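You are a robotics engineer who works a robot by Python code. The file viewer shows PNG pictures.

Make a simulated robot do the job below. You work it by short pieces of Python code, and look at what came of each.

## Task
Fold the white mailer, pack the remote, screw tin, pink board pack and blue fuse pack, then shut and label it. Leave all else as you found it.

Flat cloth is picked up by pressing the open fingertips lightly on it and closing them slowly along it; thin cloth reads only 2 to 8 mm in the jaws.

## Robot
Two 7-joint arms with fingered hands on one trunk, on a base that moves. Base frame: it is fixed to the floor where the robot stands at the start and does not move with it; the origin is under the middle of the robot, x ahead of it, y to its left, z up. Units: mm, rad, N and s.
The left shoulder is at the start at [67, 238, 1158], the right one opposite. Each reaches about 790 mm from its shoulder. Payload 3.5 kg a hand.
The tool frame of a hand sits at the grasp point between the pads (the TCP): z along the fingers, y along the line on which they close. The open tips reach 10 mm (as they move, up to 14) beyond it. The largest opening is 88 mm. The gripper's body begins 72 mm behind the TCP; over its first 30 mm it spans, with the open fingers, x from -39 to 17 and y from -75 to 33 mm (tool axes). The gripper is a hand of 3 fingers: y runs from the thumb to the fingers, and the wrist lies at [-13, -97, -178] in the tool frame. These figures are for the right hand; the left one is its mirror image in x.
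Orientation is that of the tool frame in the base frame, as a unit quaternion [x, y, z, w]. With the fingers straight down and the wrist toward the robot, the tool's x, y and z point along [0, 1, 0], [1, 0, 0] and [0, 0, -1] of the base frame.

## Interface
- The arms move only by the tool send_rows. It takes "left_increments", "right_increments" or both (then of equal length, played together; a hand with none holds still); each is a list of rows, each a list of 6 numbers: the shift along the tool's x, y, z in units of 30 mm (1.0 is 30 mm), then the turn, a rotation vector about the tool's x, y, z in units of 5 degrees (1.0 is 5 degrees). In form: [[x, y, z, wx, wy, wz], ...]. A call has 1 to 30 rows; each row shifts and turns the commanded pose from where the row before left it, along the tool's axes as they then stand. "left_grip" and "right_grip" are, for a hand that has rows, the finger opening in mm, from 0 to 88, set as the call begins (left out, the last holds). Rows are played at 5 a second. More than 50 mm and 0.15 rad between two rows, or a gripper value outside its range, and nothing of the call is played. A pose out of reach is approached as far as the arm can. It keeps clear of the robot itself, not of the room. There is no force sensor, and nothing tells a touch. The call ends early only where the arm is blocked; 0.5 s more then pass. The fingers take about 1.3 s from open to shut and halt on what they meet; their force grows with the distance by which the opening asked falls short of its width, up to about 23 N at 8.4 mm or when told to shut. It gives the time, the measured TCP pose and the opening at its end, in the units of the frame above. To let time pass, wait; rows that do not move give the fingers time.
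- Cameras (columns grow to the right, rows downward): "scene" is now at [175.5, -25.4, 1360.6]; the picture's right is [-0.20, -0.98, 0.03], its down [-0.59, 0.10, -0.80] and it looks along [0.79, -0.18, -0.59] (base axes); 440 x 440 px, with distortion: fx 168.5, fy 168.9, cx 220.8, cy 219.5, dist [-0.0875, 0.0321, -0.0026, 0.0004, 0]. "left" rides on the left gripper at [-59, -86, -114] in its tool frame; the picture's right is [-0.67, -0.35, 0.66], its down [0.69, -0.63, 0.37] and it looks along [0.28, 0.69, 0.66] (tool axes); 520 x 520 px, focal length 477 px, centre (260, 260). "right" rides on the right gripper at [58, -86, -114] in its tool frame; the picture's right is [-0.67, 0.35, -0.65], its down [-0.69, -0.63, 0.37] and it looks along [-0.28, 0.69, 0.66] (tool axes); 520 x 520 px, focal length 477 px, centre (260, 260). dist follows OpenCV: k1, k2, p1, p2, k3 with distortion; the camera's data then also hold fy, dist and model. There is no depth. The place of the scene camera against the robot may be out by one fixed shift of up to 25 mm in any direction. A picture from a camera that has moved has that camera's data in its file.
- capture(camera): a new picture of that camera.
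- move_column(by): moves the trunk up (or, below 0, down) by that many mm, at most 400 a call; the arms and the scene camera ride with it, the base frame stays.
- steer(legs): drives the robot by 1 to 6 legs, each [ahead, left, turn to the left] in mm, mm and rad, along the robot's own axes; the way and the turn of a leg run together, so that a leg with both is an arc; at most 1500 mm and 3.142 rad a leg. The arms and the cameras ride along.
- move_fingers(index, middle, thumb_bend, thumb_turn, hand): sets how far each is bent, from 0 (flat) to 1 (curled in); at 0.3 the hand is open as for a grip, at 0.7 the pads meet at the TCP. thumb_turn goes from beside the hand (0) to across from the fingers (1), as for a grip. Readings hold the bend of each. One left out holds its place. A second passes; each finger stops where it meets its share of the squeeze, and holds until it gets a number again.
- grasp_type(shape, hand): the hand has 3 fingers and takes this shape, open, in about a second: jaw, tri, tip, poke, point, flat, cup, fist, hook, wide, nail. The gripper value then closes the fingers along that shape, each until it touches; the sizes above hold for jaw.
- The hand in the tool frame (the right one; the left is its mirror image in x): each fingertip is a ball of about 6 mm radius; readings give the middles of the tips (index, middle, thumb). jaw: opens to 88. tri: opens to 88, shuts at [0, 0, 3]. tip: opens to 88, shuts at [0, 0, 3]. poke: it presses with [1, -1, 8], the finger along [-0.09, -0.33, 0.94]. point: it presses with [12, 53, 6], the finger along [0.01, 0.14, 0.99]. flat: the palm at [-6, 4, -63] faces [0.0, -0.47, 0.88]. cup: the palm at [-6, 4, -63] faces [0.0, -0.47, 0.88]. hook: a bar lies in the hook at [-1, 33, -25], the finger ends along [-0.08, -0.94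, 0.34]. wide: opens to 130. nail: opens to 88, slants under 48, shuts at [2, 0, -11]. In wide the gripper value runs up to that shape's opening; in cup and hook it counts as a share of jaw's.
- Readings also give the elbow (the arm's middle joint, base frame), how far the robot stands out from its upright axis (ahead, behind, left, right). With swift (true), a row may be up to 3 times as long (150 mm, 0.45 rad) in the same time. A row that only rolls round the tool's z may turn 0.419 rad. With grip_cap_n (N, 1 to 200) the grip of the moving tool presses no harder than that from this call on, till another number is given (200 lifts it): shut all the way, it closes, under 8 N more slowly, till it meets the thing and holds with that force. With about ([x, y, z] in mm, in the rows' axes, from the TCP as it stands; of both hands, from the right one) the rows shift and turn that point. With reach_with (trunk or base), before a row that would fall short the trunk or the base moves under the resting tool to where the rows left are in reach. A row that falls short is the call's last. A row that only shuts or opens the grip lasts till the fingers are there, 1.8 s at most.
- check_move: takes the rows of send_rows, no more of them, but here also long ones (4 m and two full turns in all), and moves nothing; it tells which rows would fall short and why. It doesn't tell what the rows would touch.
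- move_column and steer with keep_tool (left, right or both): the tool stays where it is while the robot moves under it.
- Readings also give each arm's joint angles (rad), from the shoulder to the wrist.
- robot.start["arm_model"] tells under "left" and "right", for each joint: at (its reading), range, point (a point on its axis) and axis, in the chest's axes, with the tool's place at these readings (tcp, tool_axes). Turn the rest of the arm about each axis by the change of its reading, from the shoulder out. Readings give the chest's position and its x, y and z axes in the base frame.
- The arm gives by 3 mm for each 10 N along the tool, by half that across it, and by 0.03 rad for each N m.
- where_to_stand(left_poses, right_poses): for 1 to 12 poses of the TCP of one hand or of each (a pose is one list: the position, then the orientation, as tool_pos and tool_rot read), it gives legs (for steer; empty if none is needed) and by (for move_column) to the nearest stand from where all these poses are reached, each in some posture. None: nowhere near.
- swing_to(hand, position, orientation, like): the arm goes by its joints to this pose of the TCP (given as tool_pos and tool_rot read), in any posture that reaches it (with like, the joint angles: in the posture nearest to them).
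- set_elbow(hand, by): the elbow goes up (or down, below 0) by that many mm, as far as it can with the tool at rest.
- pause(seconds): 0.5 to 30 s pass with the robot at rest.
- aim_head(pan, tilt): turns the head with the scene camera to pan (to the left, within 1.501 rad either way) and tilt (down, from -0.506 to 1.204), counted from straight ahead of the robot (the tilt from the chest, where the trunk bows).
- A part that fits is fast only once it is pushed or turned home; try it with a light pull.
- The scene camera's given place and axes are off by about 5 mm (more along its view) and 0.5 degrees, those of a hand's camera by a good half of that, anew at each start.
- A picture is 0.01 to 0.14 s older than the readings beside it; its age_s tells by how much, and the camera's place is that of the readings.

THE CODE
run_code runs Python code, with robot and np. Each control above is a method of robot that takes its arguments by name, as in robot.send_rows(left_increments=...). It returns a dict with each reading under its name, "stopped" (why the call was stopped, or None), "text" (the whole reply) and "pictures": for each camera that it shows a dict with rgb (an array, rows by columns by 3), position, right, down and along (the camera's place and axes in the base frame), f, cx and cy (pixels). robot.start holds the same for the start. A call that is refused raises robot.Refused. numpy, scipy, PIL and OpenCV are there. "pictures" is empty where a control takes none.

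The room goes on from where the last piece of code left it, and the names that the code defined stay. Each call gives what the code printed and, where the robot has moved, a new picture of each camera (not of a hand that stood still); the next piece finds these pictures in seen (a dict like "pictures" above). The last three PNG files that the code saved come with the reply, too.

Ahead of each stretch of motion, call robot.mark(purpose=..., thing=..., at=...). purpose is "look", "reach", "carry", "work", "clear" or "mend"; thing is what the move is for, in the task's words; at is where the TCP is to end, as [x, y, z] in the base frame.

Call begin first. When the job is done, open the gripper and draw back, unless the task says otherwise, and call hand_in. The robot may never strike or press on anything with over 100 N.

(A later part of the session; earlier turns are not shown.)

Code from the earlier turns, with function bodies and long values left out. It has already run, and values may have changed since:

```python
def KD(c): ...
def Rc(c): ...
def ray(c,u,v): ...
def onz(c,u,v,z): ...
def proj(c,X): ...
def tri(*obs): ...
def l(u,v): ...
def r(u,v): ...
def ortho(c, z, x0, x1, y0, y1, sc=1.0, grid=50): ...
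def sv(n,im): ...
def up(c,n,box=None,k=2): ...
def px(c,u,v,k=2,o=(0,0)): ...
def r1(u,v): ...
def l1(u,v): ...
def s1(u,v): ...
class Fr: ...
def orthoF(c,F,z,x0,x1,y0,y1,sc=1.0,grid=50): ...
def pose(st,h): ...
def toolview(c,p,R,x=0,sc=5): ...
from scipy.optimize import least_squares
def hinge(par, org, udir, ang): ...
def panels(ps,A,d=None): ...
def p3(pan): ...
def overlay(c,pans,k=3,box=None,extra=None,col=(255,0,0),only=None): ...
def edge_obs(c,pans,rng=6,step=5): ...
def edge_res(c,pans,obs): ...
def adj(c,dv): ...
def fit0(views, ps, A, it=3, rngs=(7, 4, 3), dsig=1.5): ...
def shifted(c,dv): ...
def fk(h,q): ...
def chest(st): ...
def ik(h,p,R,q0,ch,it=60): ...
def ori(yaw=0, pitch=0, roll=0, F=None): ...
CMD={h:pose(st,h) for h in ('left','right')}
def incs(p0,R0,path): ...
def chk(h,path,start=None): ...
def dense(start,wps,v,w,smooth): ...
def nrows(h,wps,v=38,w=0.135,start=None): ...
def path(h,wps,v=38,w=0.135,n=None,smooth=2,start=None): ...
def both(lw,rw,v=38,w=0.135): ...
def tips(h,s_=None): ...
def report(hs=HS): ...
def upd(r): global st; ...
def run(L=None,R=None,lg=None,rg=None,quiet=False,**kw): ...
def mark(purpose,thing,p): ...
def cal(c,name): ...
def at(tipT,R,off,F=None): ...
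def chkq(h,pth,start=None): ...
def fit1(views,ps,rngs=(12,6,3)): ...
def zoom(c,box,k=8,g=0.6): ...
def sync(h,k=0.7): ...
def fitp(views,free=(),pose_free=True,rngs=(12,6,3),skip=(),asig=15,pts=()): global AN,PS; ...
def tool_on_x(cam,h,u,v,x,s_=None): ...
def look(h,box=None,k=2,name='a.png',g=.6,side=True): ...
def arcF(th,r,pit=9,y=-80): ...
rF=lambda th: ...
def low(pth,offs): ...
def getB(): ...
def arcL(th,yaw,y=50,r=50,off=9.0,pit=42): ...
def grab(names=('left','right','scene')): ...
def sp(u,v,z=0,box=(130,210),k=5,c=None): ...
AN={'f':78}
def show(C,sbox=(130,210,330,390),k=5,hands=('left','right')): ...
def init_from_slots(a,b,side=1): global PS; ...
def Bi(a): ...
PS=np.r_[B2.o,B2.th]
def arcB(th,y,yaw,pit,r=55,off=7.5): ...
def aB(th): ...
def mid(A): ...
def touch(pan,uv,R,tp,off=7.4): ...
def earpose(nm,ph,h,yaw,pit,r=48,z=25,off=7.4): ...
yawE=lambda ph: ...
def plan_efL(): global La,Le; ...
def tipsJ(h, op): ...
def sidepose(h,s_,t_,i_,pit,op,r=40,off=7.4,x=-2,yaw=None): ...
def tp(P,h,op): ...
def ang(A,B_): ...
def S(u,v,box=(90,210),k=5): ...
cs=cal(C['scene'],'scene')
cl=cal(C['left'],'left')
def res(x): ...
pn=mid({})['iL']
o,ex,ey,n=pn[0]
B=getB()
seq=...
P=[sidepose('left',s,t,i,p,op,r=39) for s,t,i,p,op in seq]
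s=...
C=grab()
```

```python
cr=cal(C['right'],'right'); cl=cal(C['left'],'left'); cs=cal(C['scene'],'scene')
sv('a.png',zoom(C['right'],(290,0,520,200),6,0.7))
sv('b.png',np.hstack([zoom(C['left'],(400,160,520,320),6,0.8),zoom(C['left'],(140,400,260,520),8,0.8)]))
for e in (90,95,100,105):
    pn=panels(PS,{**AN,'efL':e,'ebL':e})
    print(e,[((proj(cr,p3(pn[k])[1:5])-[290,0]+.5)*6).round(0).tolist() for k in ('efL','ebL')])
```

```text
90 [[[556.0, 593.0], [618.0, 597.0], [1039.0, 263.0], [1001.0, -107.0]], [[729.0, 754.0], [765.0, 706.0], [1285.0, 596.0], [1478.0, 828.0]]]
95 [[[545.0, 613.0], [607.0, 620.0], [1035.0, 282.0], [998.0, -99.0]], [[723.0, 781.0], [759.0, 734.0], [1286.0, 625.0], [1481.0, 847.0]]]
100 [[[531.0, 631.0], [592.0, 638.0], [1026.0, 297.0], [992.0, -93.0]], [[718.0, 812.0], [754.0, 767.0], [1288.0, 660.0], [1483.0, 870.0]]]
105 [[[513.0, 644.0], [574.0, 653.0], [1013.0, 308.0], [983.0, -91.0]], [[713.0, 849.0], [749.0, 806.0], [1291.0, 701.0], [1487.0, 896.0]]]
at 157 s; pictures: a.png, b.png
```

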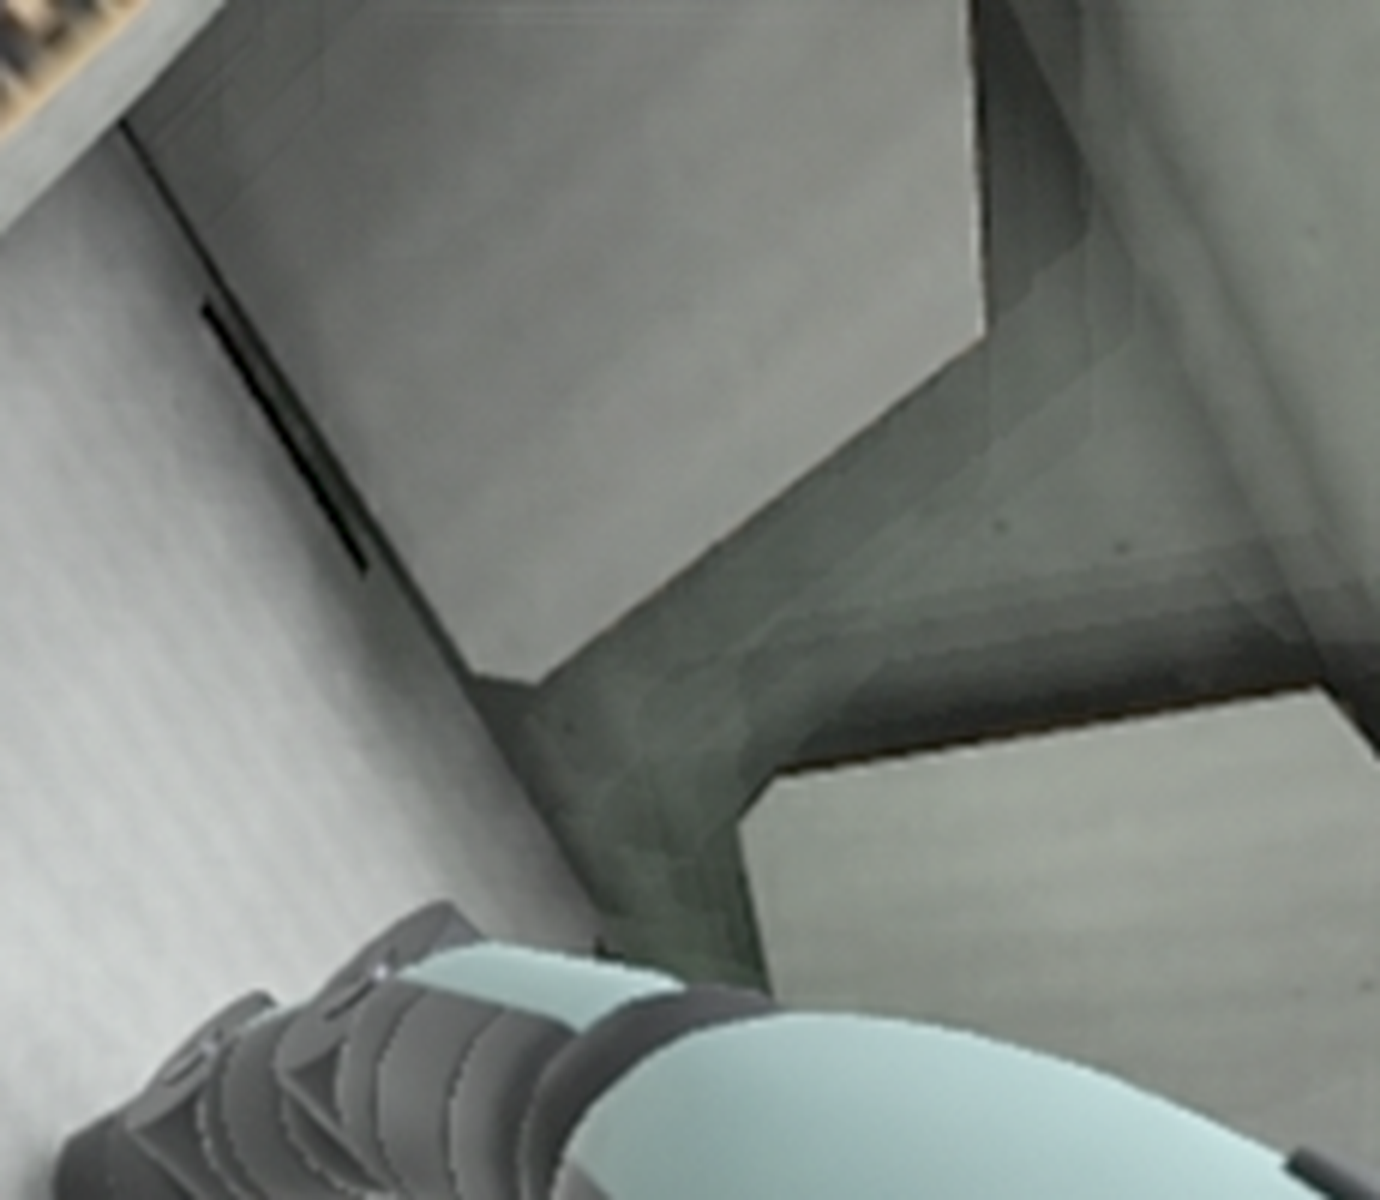

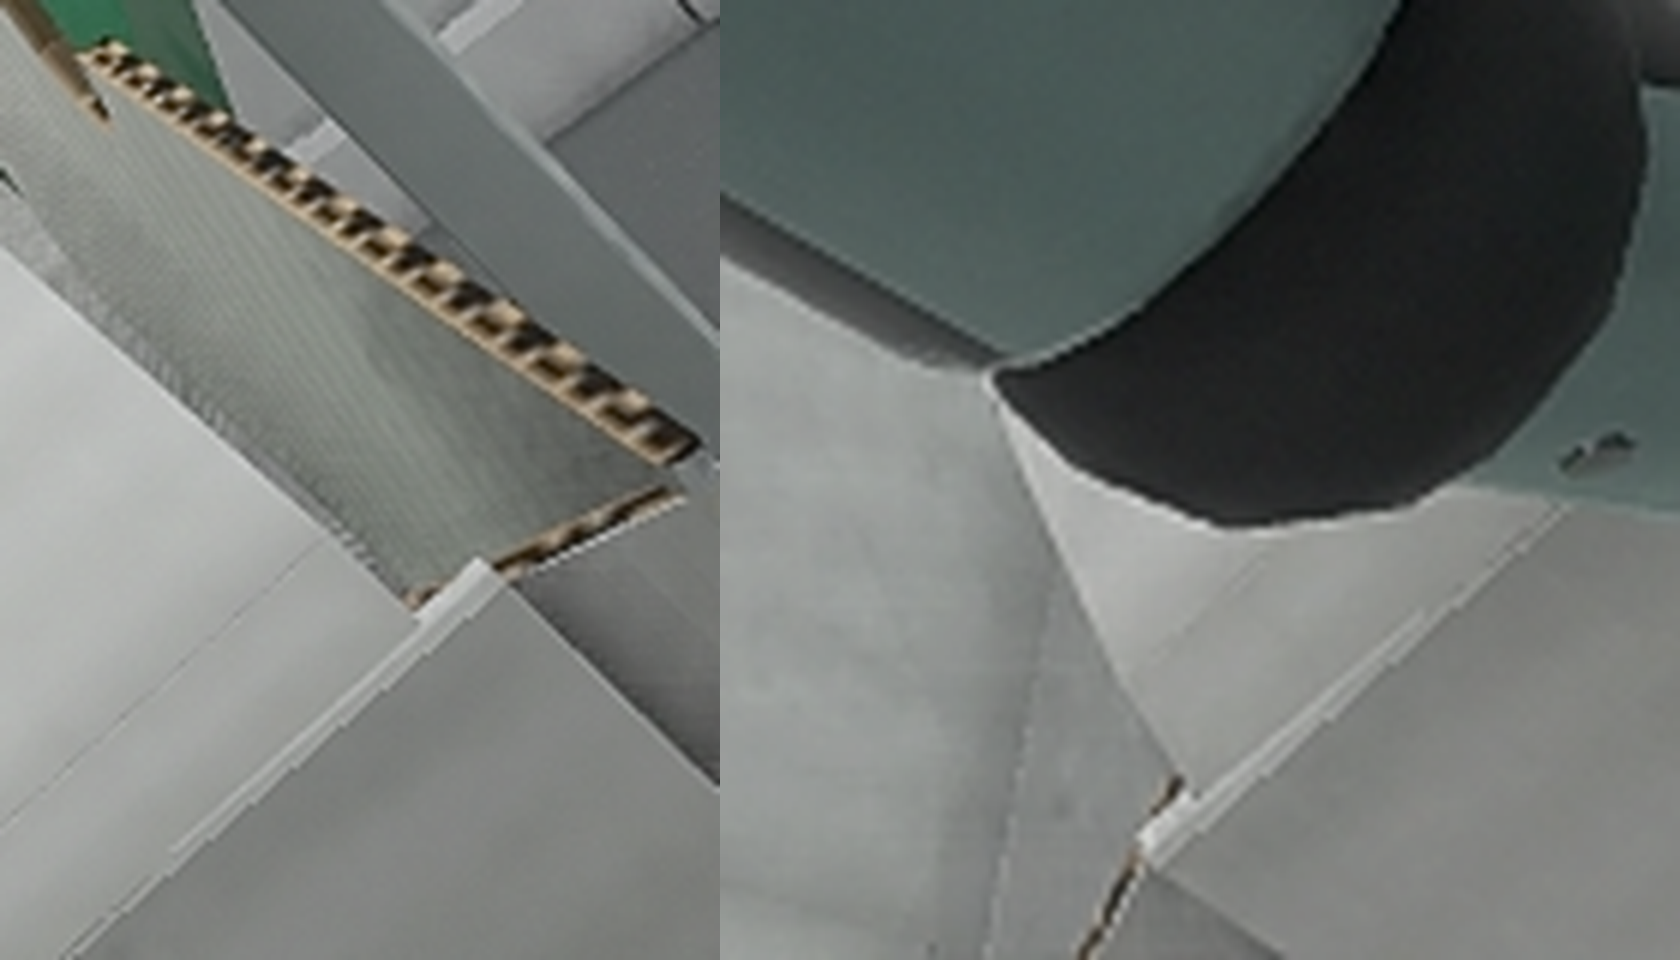

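```python
seq=[(90.5,32,30,25.5,46),(89.5,39,37,23.5,46),(89,45,43,22,46),(89,50,48,20.5,46)]
P=[sidepose('left',s,t,i,p,op,r=39.5) for s,t,i,p,op in seq]
for q,s in zip(P,seq): print(s,B.l(q[0]),tp(q,'left',s[4]))
mark('work','fold the left side wall of the mailer',P[-1][0])
run(L=P)
C=grab(); AN.update(sL=89,tL=50,iL=48,efL=95,ebL=95); show(C,sbox=(110,230,270,390),k=6)
```

```text
(90.5, 32, 30, 25.5, 46) [-4.7 98.8 90. ] (array([-2.6, 71. , 99.1]), array([ -4.7, 124. ,  75.1]))
(89.5, 39, 37, 23.5, 46) [-4.5 94.8 82.7] (array([-2.4, 66.7, 90.9]), array([ -4.5, 120.5,  68.7]))
(89, 45, 43, 22, 46) [-4.4 92.4 75.3] (array([-2.2, 64. , 82.7]), array([ -4.4, 118.4,  62. ]))
(89, 50, 48, 20.5, 46) [-4.2 91.  68.6] (array([-2.1, 62.5, 75.3]), array([ -4.2, 117.4,  56. ]))
t 158.7
left T [-119.6  262.6   71.7] err [-0.1 -1.3  3.1] [-0.5 -0.4  0. ] open 45.8 wide [0.48, 0.5, 0.5, 1.0] 
   tips [[-4.9, 29.5, 3.0], [8.6, 27.6, 3.3], [-0.2, -29.0, 2.4]] -> [[-117.2, 233.7, 79.5], [-104.5, 238.7, 78.6], [-126.3, 287.9, 59.0]] 
   q [0.36, 0.67, -0.37, 2.1, 1.66, -1.27, -0.25] elbow [-356.1  586.9  116.7]
at 159 s; pictures: scene, left, s.png, h.png
```

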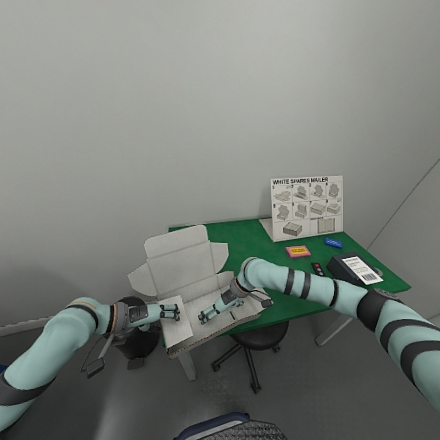

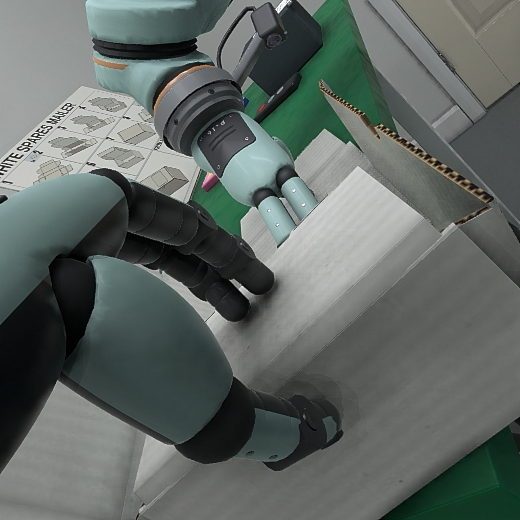

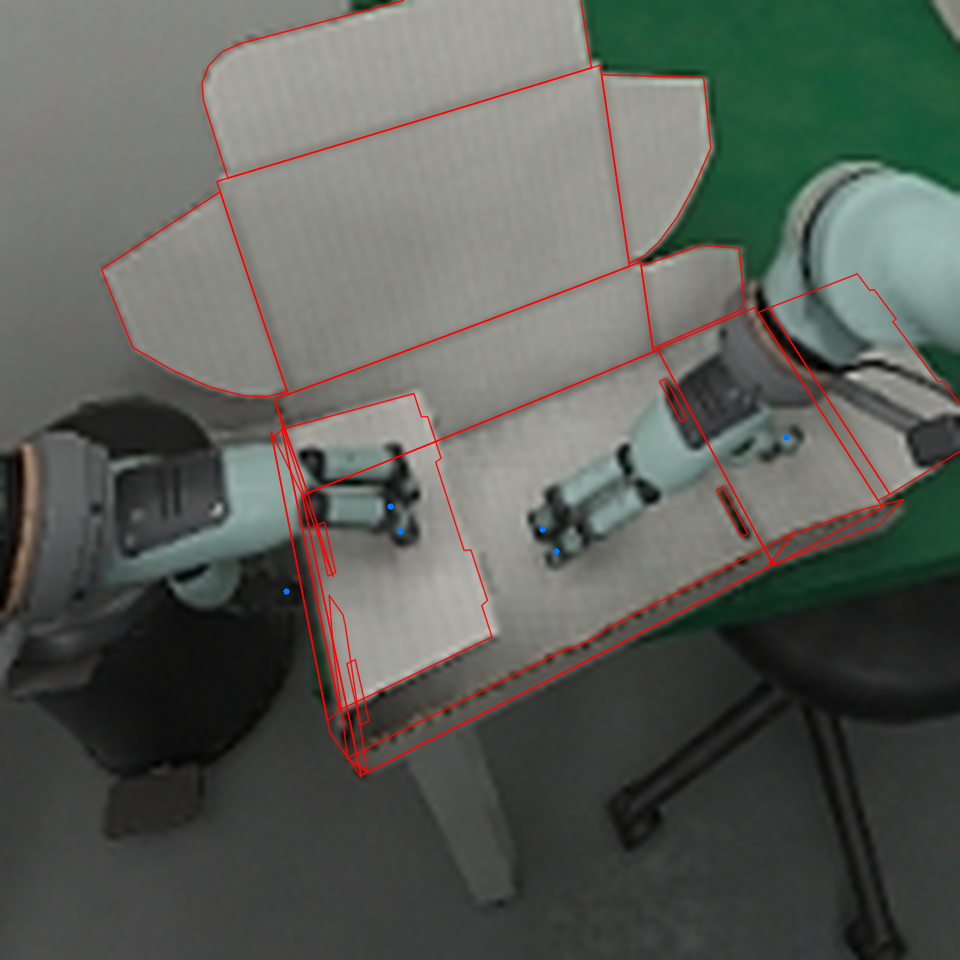

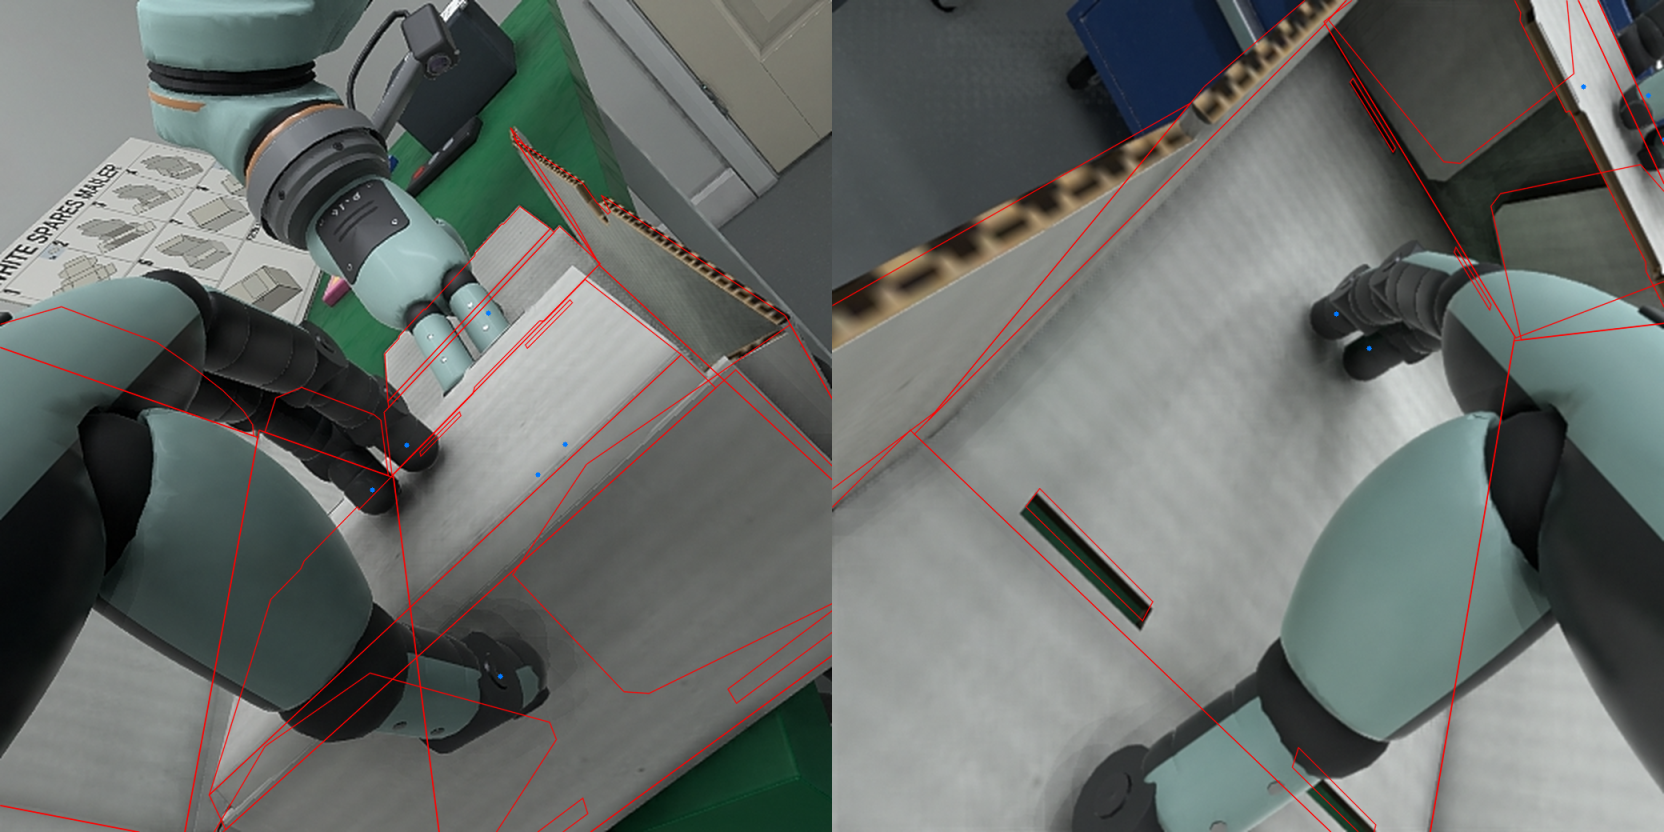

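```python
def fpose(h,y,z,pit,op,x=-2.,yaw=None):
    R=ori(yaw if yaw is not None else (-90 if h=='left' else 90),pit,0,B); f,t=tipsJ(h,op)
    return at([x,y,z],R,f.mean(0),B)
P=[fpose('left',61.5,69,18,46),fpose('left',60.5,62,15.5,46),fpose('left',60,58,14,46)]
for q in P: print(B.l(q[0]),tp(q,'left',46))
mark('work','fold the left side wall of the mailer',P[-1][0])
run(L=P)
print(B.l(tips('left')))
C=grab(); AN.update(sL=91,tL=55,iL=60); show(C,sbox=(110,230,270,390),k=6)
```

```text
[-4.2 90.3 63.6] (array([-2. , 61.5, 69. ]), array([ -4.2, 117.2,  52.1]))
[-4.1 89.5 57.9] (array([-2. , 60.5, 62. ]), array([ -4.1, 116.8,  47.6]))
[-4.2 89.1 54.6] (array([-2., 60., 58.]), array([ -4.2, 116.7,  45. ]))
t 159.8
left T [-119.   260.7   66.3] err [-0.  -1.4 11.7] [-2.1 -1.1  0.2] open 47.4 wide [0.48, 0.47, 0.5, 1.0] 
   tips [[-4.0, 29.8, 2.6], [8.9, 32.1, 3.1], [-0.2, -29.0, 2.4]] -> [[-115.5, 231.3, 72.1], [-102.4, 232.3, 72.4], [-125.9, 287.0, 55.9]] 
   q [0.42, 0.68, -0.42, 2.1, 1.61, -1.31, -0.16] elbow [-343.1  588.1  127.4]
[[ -8.5  58.4  72.1]
 [  4.4  56.1  72.4]
 [ -4.7 114.9  55.9]]
at 160 s; pictures: scene, left, s.png, h.png
```

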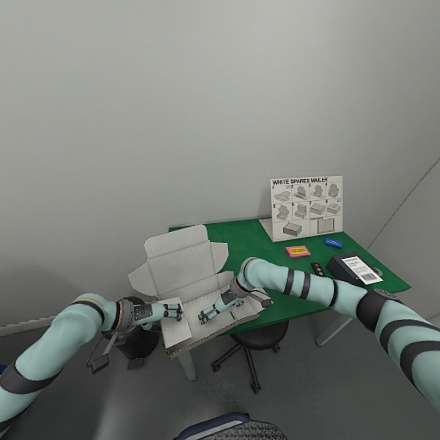

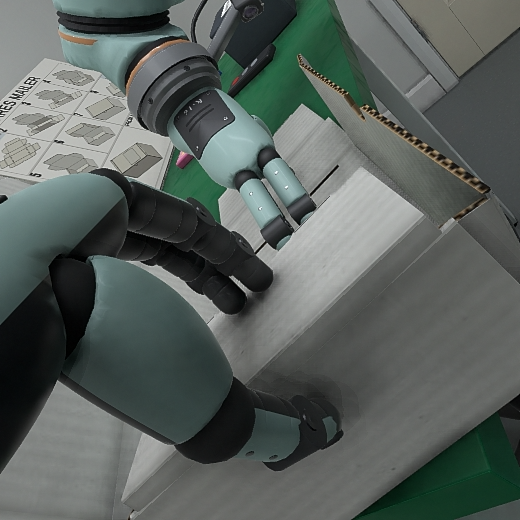

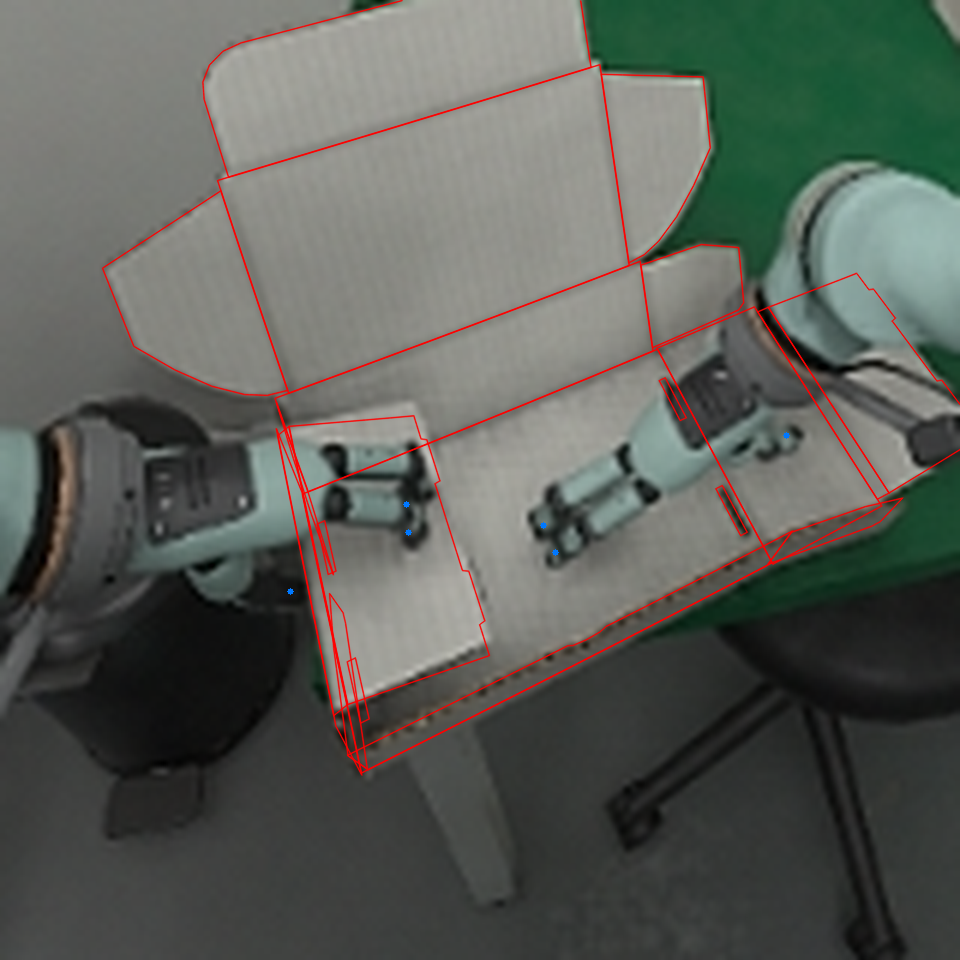

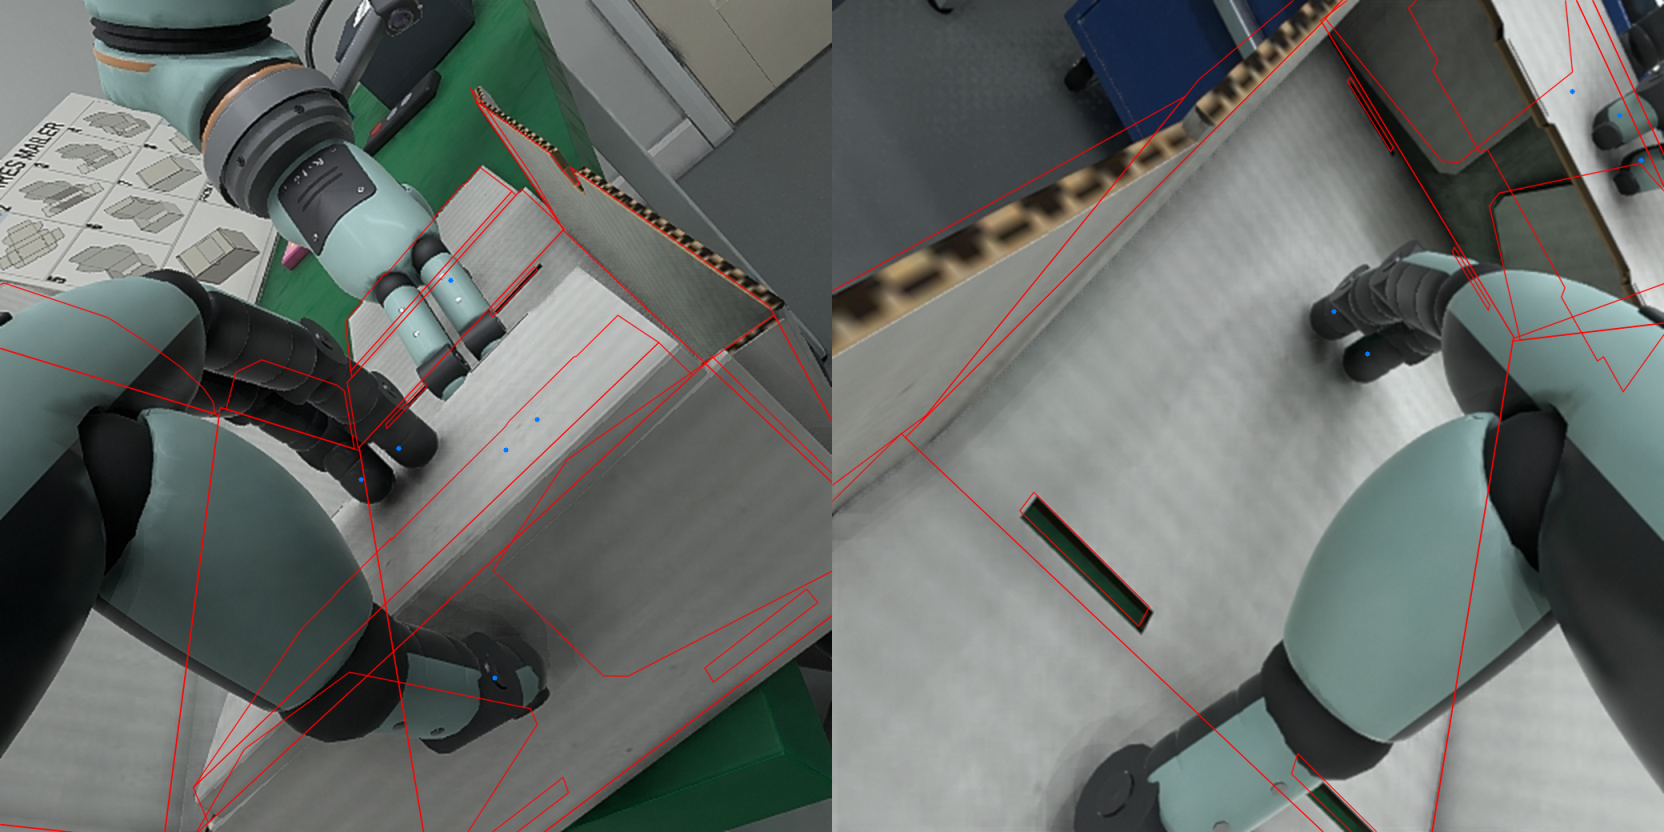

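```python
P=[fpose('left',62,69,14,46),fpose('left',65,76,14,46),fpose('left',67,80,14,46)]
mark('mend','free the left side wall from the ear tops',P[-1][0])
run(L=P)
print(B.l(tips('left')))
C=grab(); AN.update(sL=88,tL=40,iL=55,efL=90,ebL=90); show(C,sbox=(110,230,270,390),k=6)
```

```text
t 161.0
left T [-120.   266.4   75.5] err [ 0.7 -2.5 -1.1] [ 0.2 -0.3 -0.1] open 43.0 wide [0.49, 0.49, 0.5, 1.0] 
   tips [[-5.4, 29.2, 2.8], [8.5, 28.2, 3.6], [-0.2, -29.0, 2.4]] -> [[-118.0, 236.9, 79.8], [-104.7, 241.1, 78.8], [-127.0, 293.0, 66.2]] 
   q [0.45, 0.72, -0.42, 2.13, 1.63, -1.37, -0.08] elbow [-333.5  590.5  137.1]
[[ -9.5  64.5  79.8]
 [  4.4  65.2  78.8]
 [ -4.2 121.1  66.2]]
at 161 s; pictures: scene, left, s.png, h.png
```

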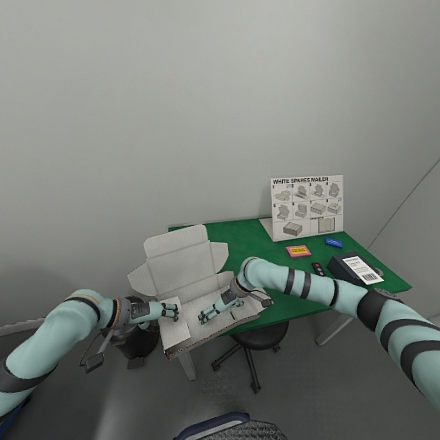

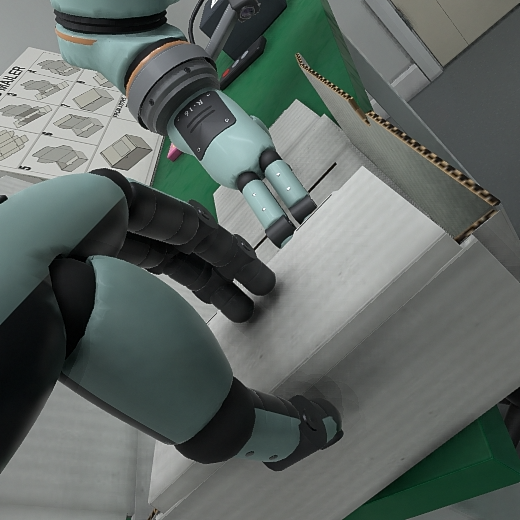

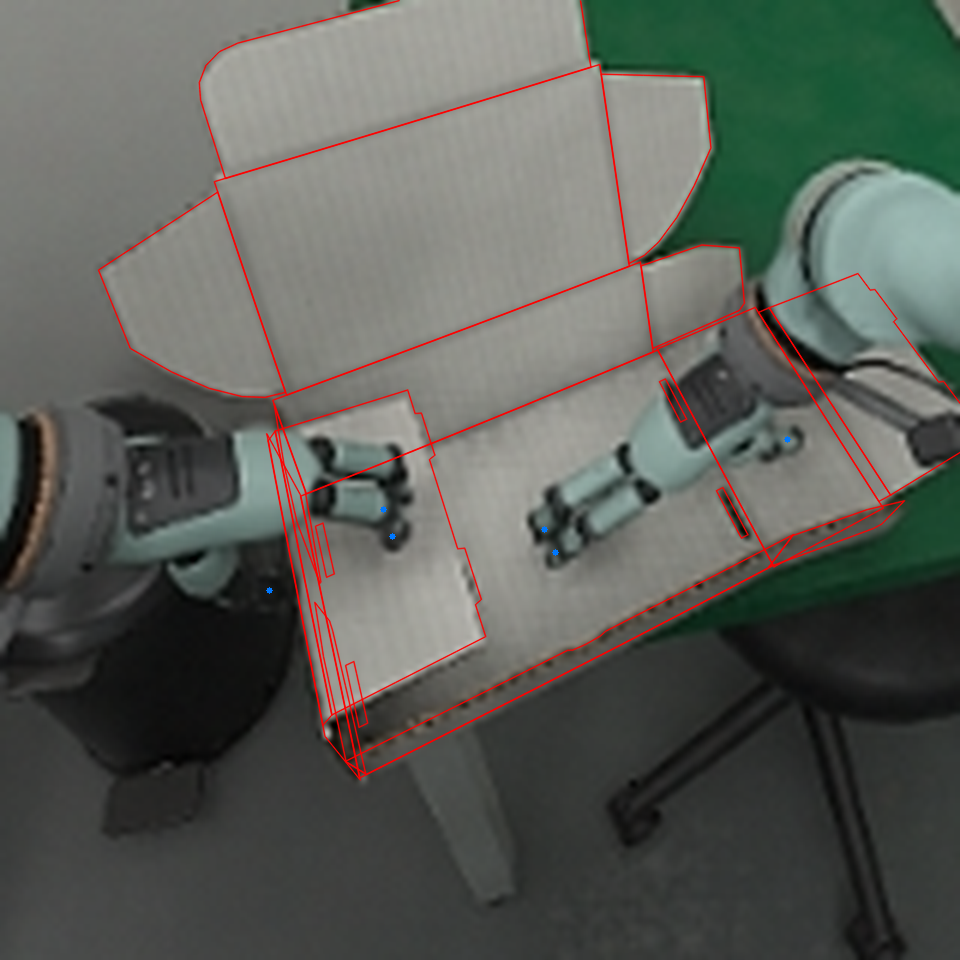

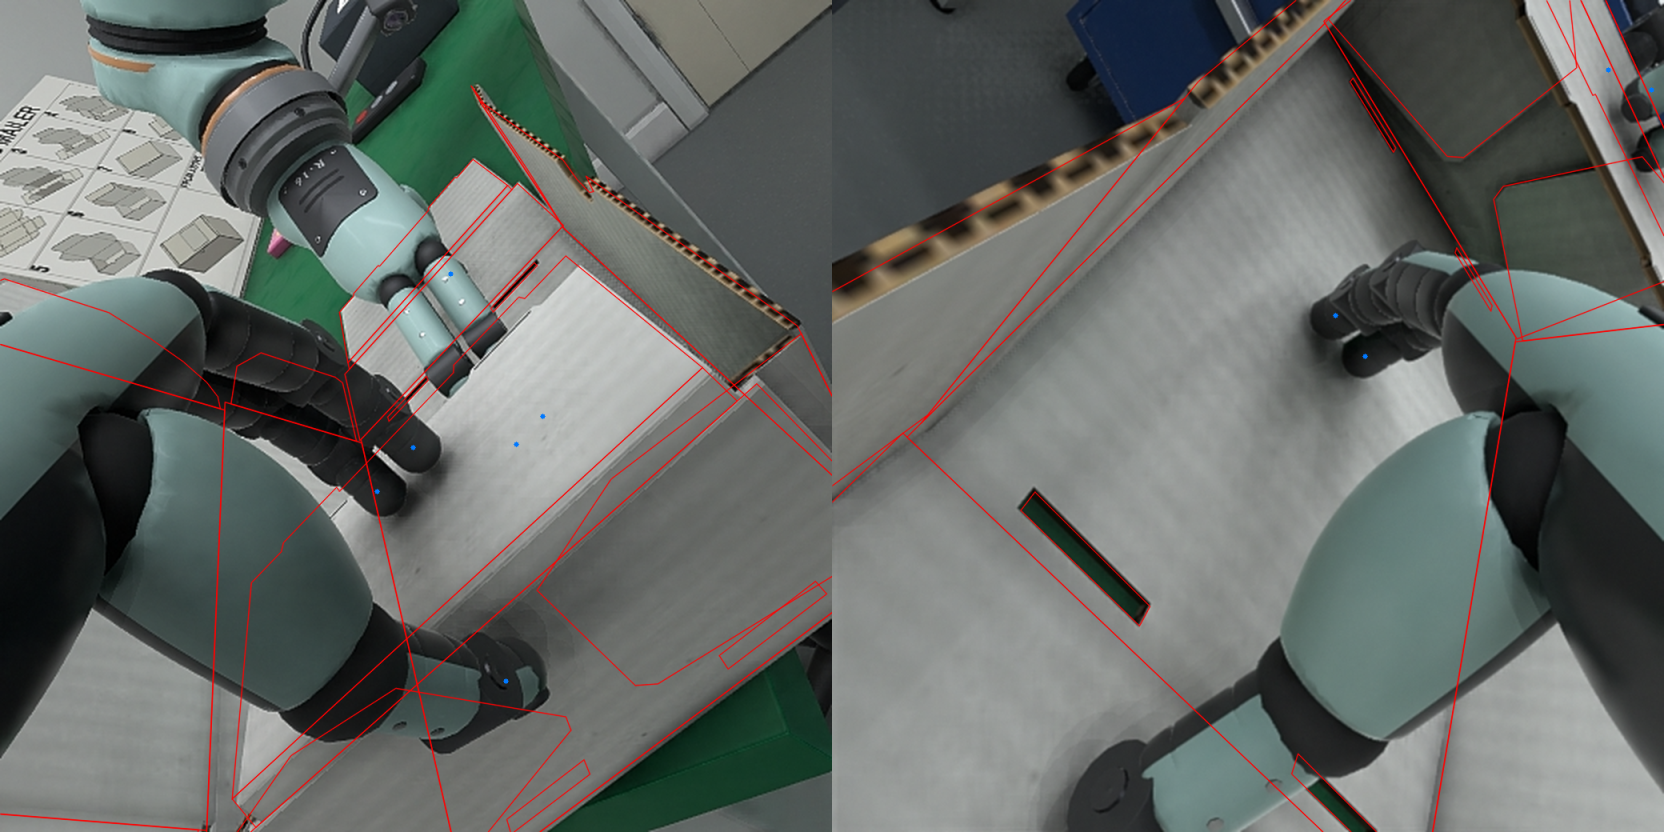

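```python
P=[fpose('left',64,72,13,43),fpose('left',64.5,64,11.5,40),fpose('left',65.5,58,10,40)]
for q in P: print(B.l(q[0]),tp(q,'left',40))
mark('work','roll the left inner wall down',P[-1][0])
run(L=P,lg=40)
print(B.l(tips('left')))
C=grab(); AN.update(sL=89,tL=45,iL=75,efL=90,ebL=90,f=81.5); show(C,sbox=(110,230,270,390),k=6)
```

```text
[-4.1 91.7 69.5] (array([-2. , 65.4, 71.6]), array([ -4.1, 116.5,  61. ]))
[-4.2 90.8 62.6] (array([-2. , 64.5, 64. ]), array([ -4.2, 115.8,  54.7]))
[-4.2 91.8 57.3] (array([-2. , 65.5, 58. ]), array([ -4.2, 117.1,  50.1]))
t 162.1
left T [-119.3  264.1   69.8] err [ 0.4 -0.7 12.5] [-1.7 -0.9  0.3] open 41.2 wide [0.52, 0.52, 0.53, 1.0] 
   tips [[-4.4, 26.1, 2.9], [10.3, 27.2, 1.9], [0.0, -26.7, 2.5]] -> [[-116.9, 237.7, 72.3], [-102.5, 240.6, 73.6], [-125.7, 288.9, 61.9]] 
   q [0.48, 0.71, -0.46, 2.11, 1.6, -1.38, -0.05] elbow [-327.8  589.   136.1]
[[ -8.3  64.9  72.3]
 [  6.4  64.1  73.6]
 [ -4.  116.7  61.9]]
at 162 s; pictures: scene, left, s.png, h.png
```

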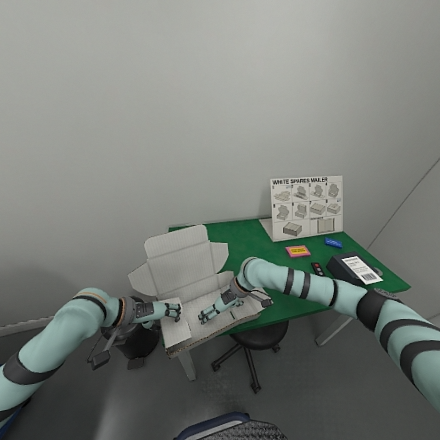

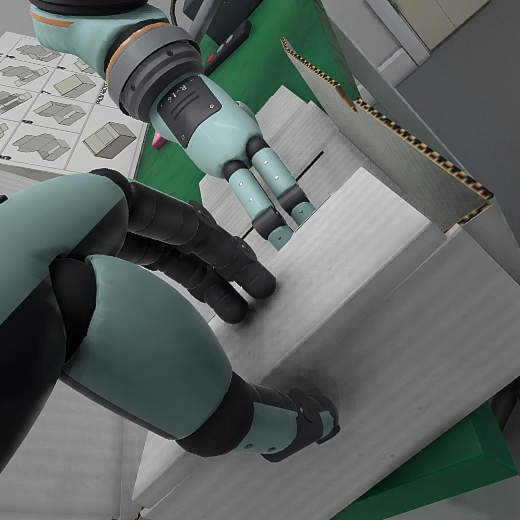

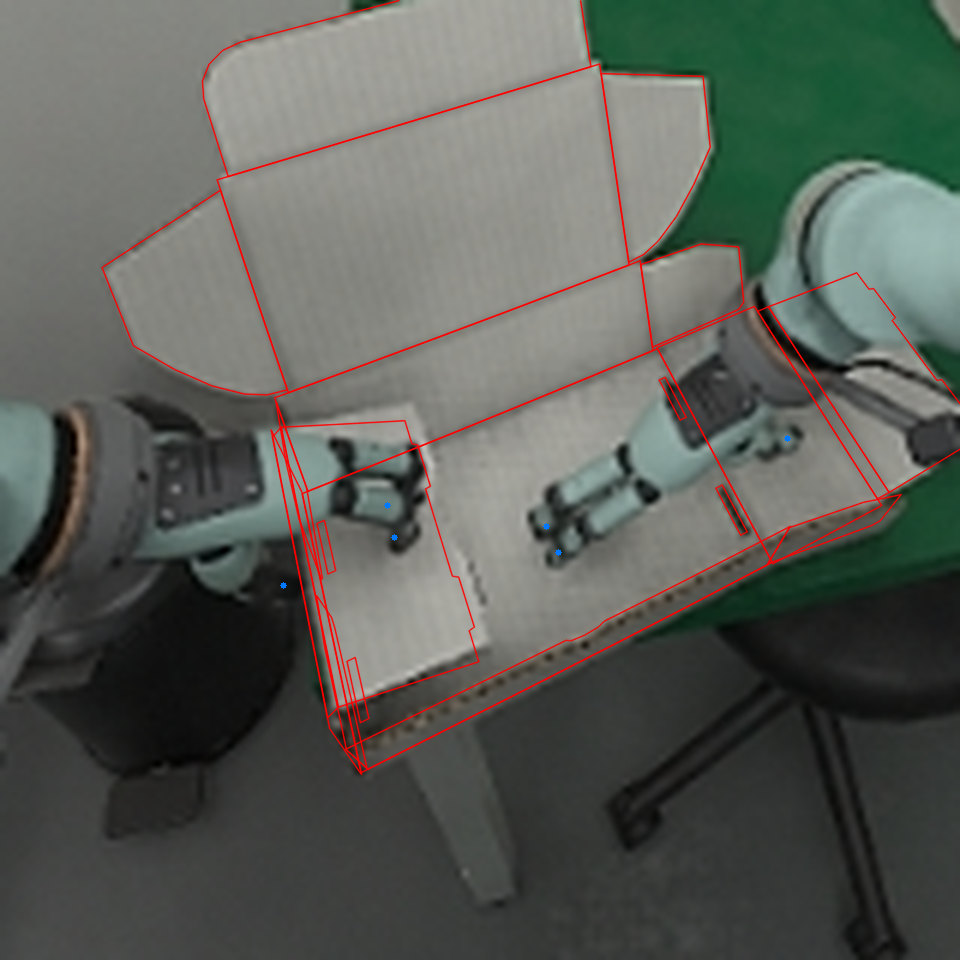

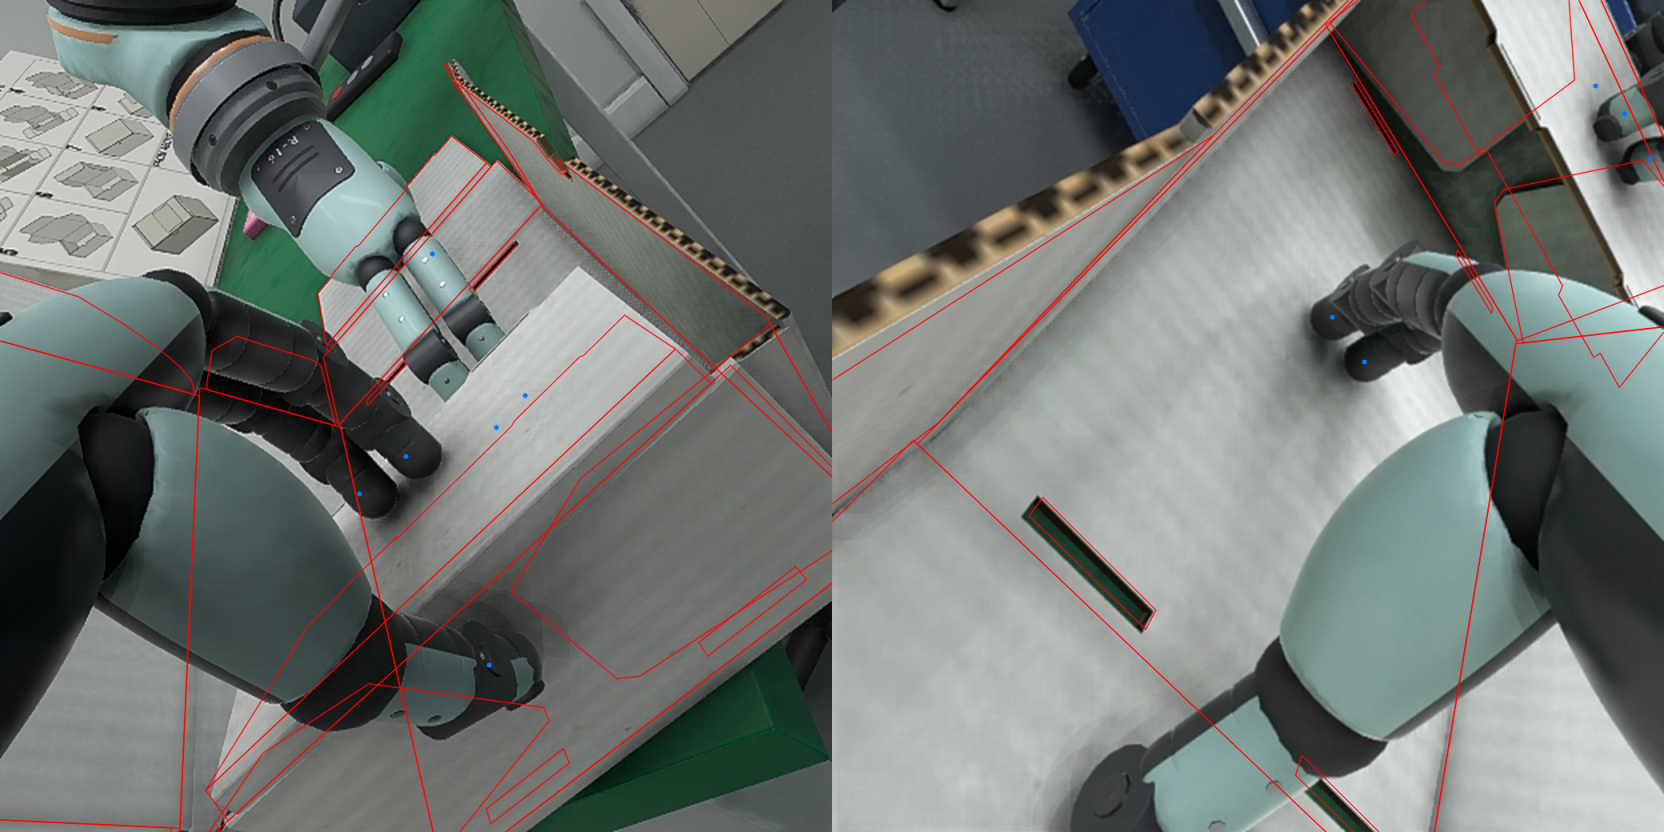

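```python
AN.update(sL=90,tL=50,iL=50,f=80)
Rr=ori(90,0,-8,B)
f24,t24=tipsJ('right',24); mt=f24[1]
w1=[(B.w([-14,-76,40]),CMD['right'][1]),(B.w([-40,-52,98]),Rr)]
p1=path('right',w1)
w2=[at([-97,30,98],Rr,mt,B),at([-98,36,58],Rr,mt,B)]
p2=path('right',w2,start=p1[-1])+[at([x,36,56.5],Rr,mt,B) for x in (-92,-85,-79,-76)]
print(len(p1),len(p2)); print(chk('right',p1+p2))
for yaw,pit,rol in [(90,50,0),(70,40,0),(45,20,20),(20,0,25)]:
    R_=ori(yaw,pit,rol,B)
    q=[at([-80,0,105],Rr,mt,B),at([30,-185,165],R_,mt,B),at([135,-180,165],R_,mt,B),at([135,-135,155],R_,mt,B)]
    print(yaw,pit,rol,chk('right',q)[:300])
```

```text
5 9
every row is in reach
right fingertips at the last pose, as now bent (base frame): [[660.0, 569.0, 872.0], [675.0, 569.0, 872.0], [657.0, 428.0, 873.0]]
90 50 0 right hand would fall short: row 2, 3, 4 (row 2: joint 5 at its end (1 is at the shoulder); short by 6.0 mm and 0.017 rad; the last pose is in reach with the trunk moved by -100.0 mm; with reach_with the robot looks for a place from which the rows are in reach)
right fingertips at the last pose, as 
70 40 0 every row is in reach
right fingertips at the last pose, as now bent (base frame): [[876.0, 369.0, 1003.0], [890.0, 366.0, 1002.0], [837.0, 268.0, 913.0]]
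45 20 20 every row is in reach
right fingertips at the last pose, as now bent (base frame): [[903.0, 371.0, 994.0], [915.0, 364.0, 988.0], [808.0, 279.0, 945.0]]
20 0 25 every row is in reach
right fingertips at the last pose, as now bent (base frame): [[925.0, 359.0, 979.0], [930.0, 347.0, 970.0], [792.0, 313.0, 977.0]]
at 162 s; pictures: scene
```

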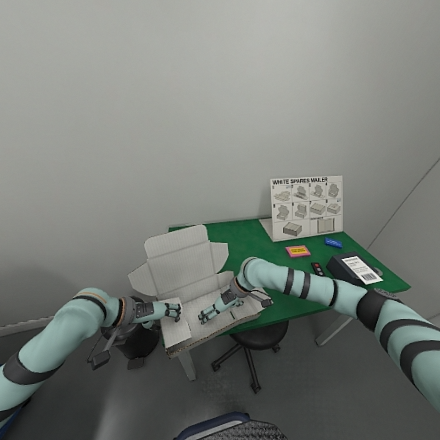

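```python
lp=[fpose('left',66,68,10,40),fpose('left',67,73,10,40)]
mark('reach','front wall of the mailer',p2[-5][0])
run(L=lp,R=p1,quiet=True)
run(R=p2[:-4],rg=24,quiet=True)
mark('work','push the front wall upright',p2[-1][0])
run(R=p2[-4:]); report(('left',))
print(B.l(tips('left')),B.l(tips('right')))
C=grab(); AN.update(f=91,tL=47,iL=47,sL=89); show(C,sbox=(110,230,270,390),k=6)
```

```text
t 166.5
right T [-181.2  172.3   58.9] err [-1.2 -0.3 -0.5] [-0.2  0.   0.1] open 24.0 wide [0.59, 0.59, 0.59, 1.0] 
   tips [[5.1, 17.6, 2.5], [-8.8, 17.7, 3.0], [-0.6, -17.9, 1.7]] -> [[-190.2, 188.2, 55.7], [-176.8, 191.7, 57.1], [-175.9, 155.2, 57.4]] 
   q [0.96, 0.74, -1.07, 2.15, 1.55, -1.25, -0.07] elbow [-222.7 -203.6  215.1]
left T [-119.7  265.1   73.7] err [ 0.3 -1.1  1.4] [-0.3 -0.3  0. ] open 38.7 wide [0.51, 0.52, 0.54, 1.0] 
   tips [[-5.7, 26.3, 3.9], [9.4, 25.1, 2.7], [0.0, -26.7, 2.5]] -> [[-118.5, 237.9, 74.6], [-104.3, 243.1, 75.6], [-126.1, 290.1, 66.5]] 
   q [0.49, 0.72, -0.46, 2.13, 1.6, -1.42, -0.0] elbow [-325.9  591.5  141.5]
[[ -9.8  65.6  74.6]
 [  5.3  67.   75.6]
 [ -4.1 118.   66.5]] [[-91.6  35.3  55.7]
 [-77.7  35.5  57.1]
 [-86.   -0.2  57.4]]
at 166 s; pictures: scene, right, left, s.png, h.png
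```

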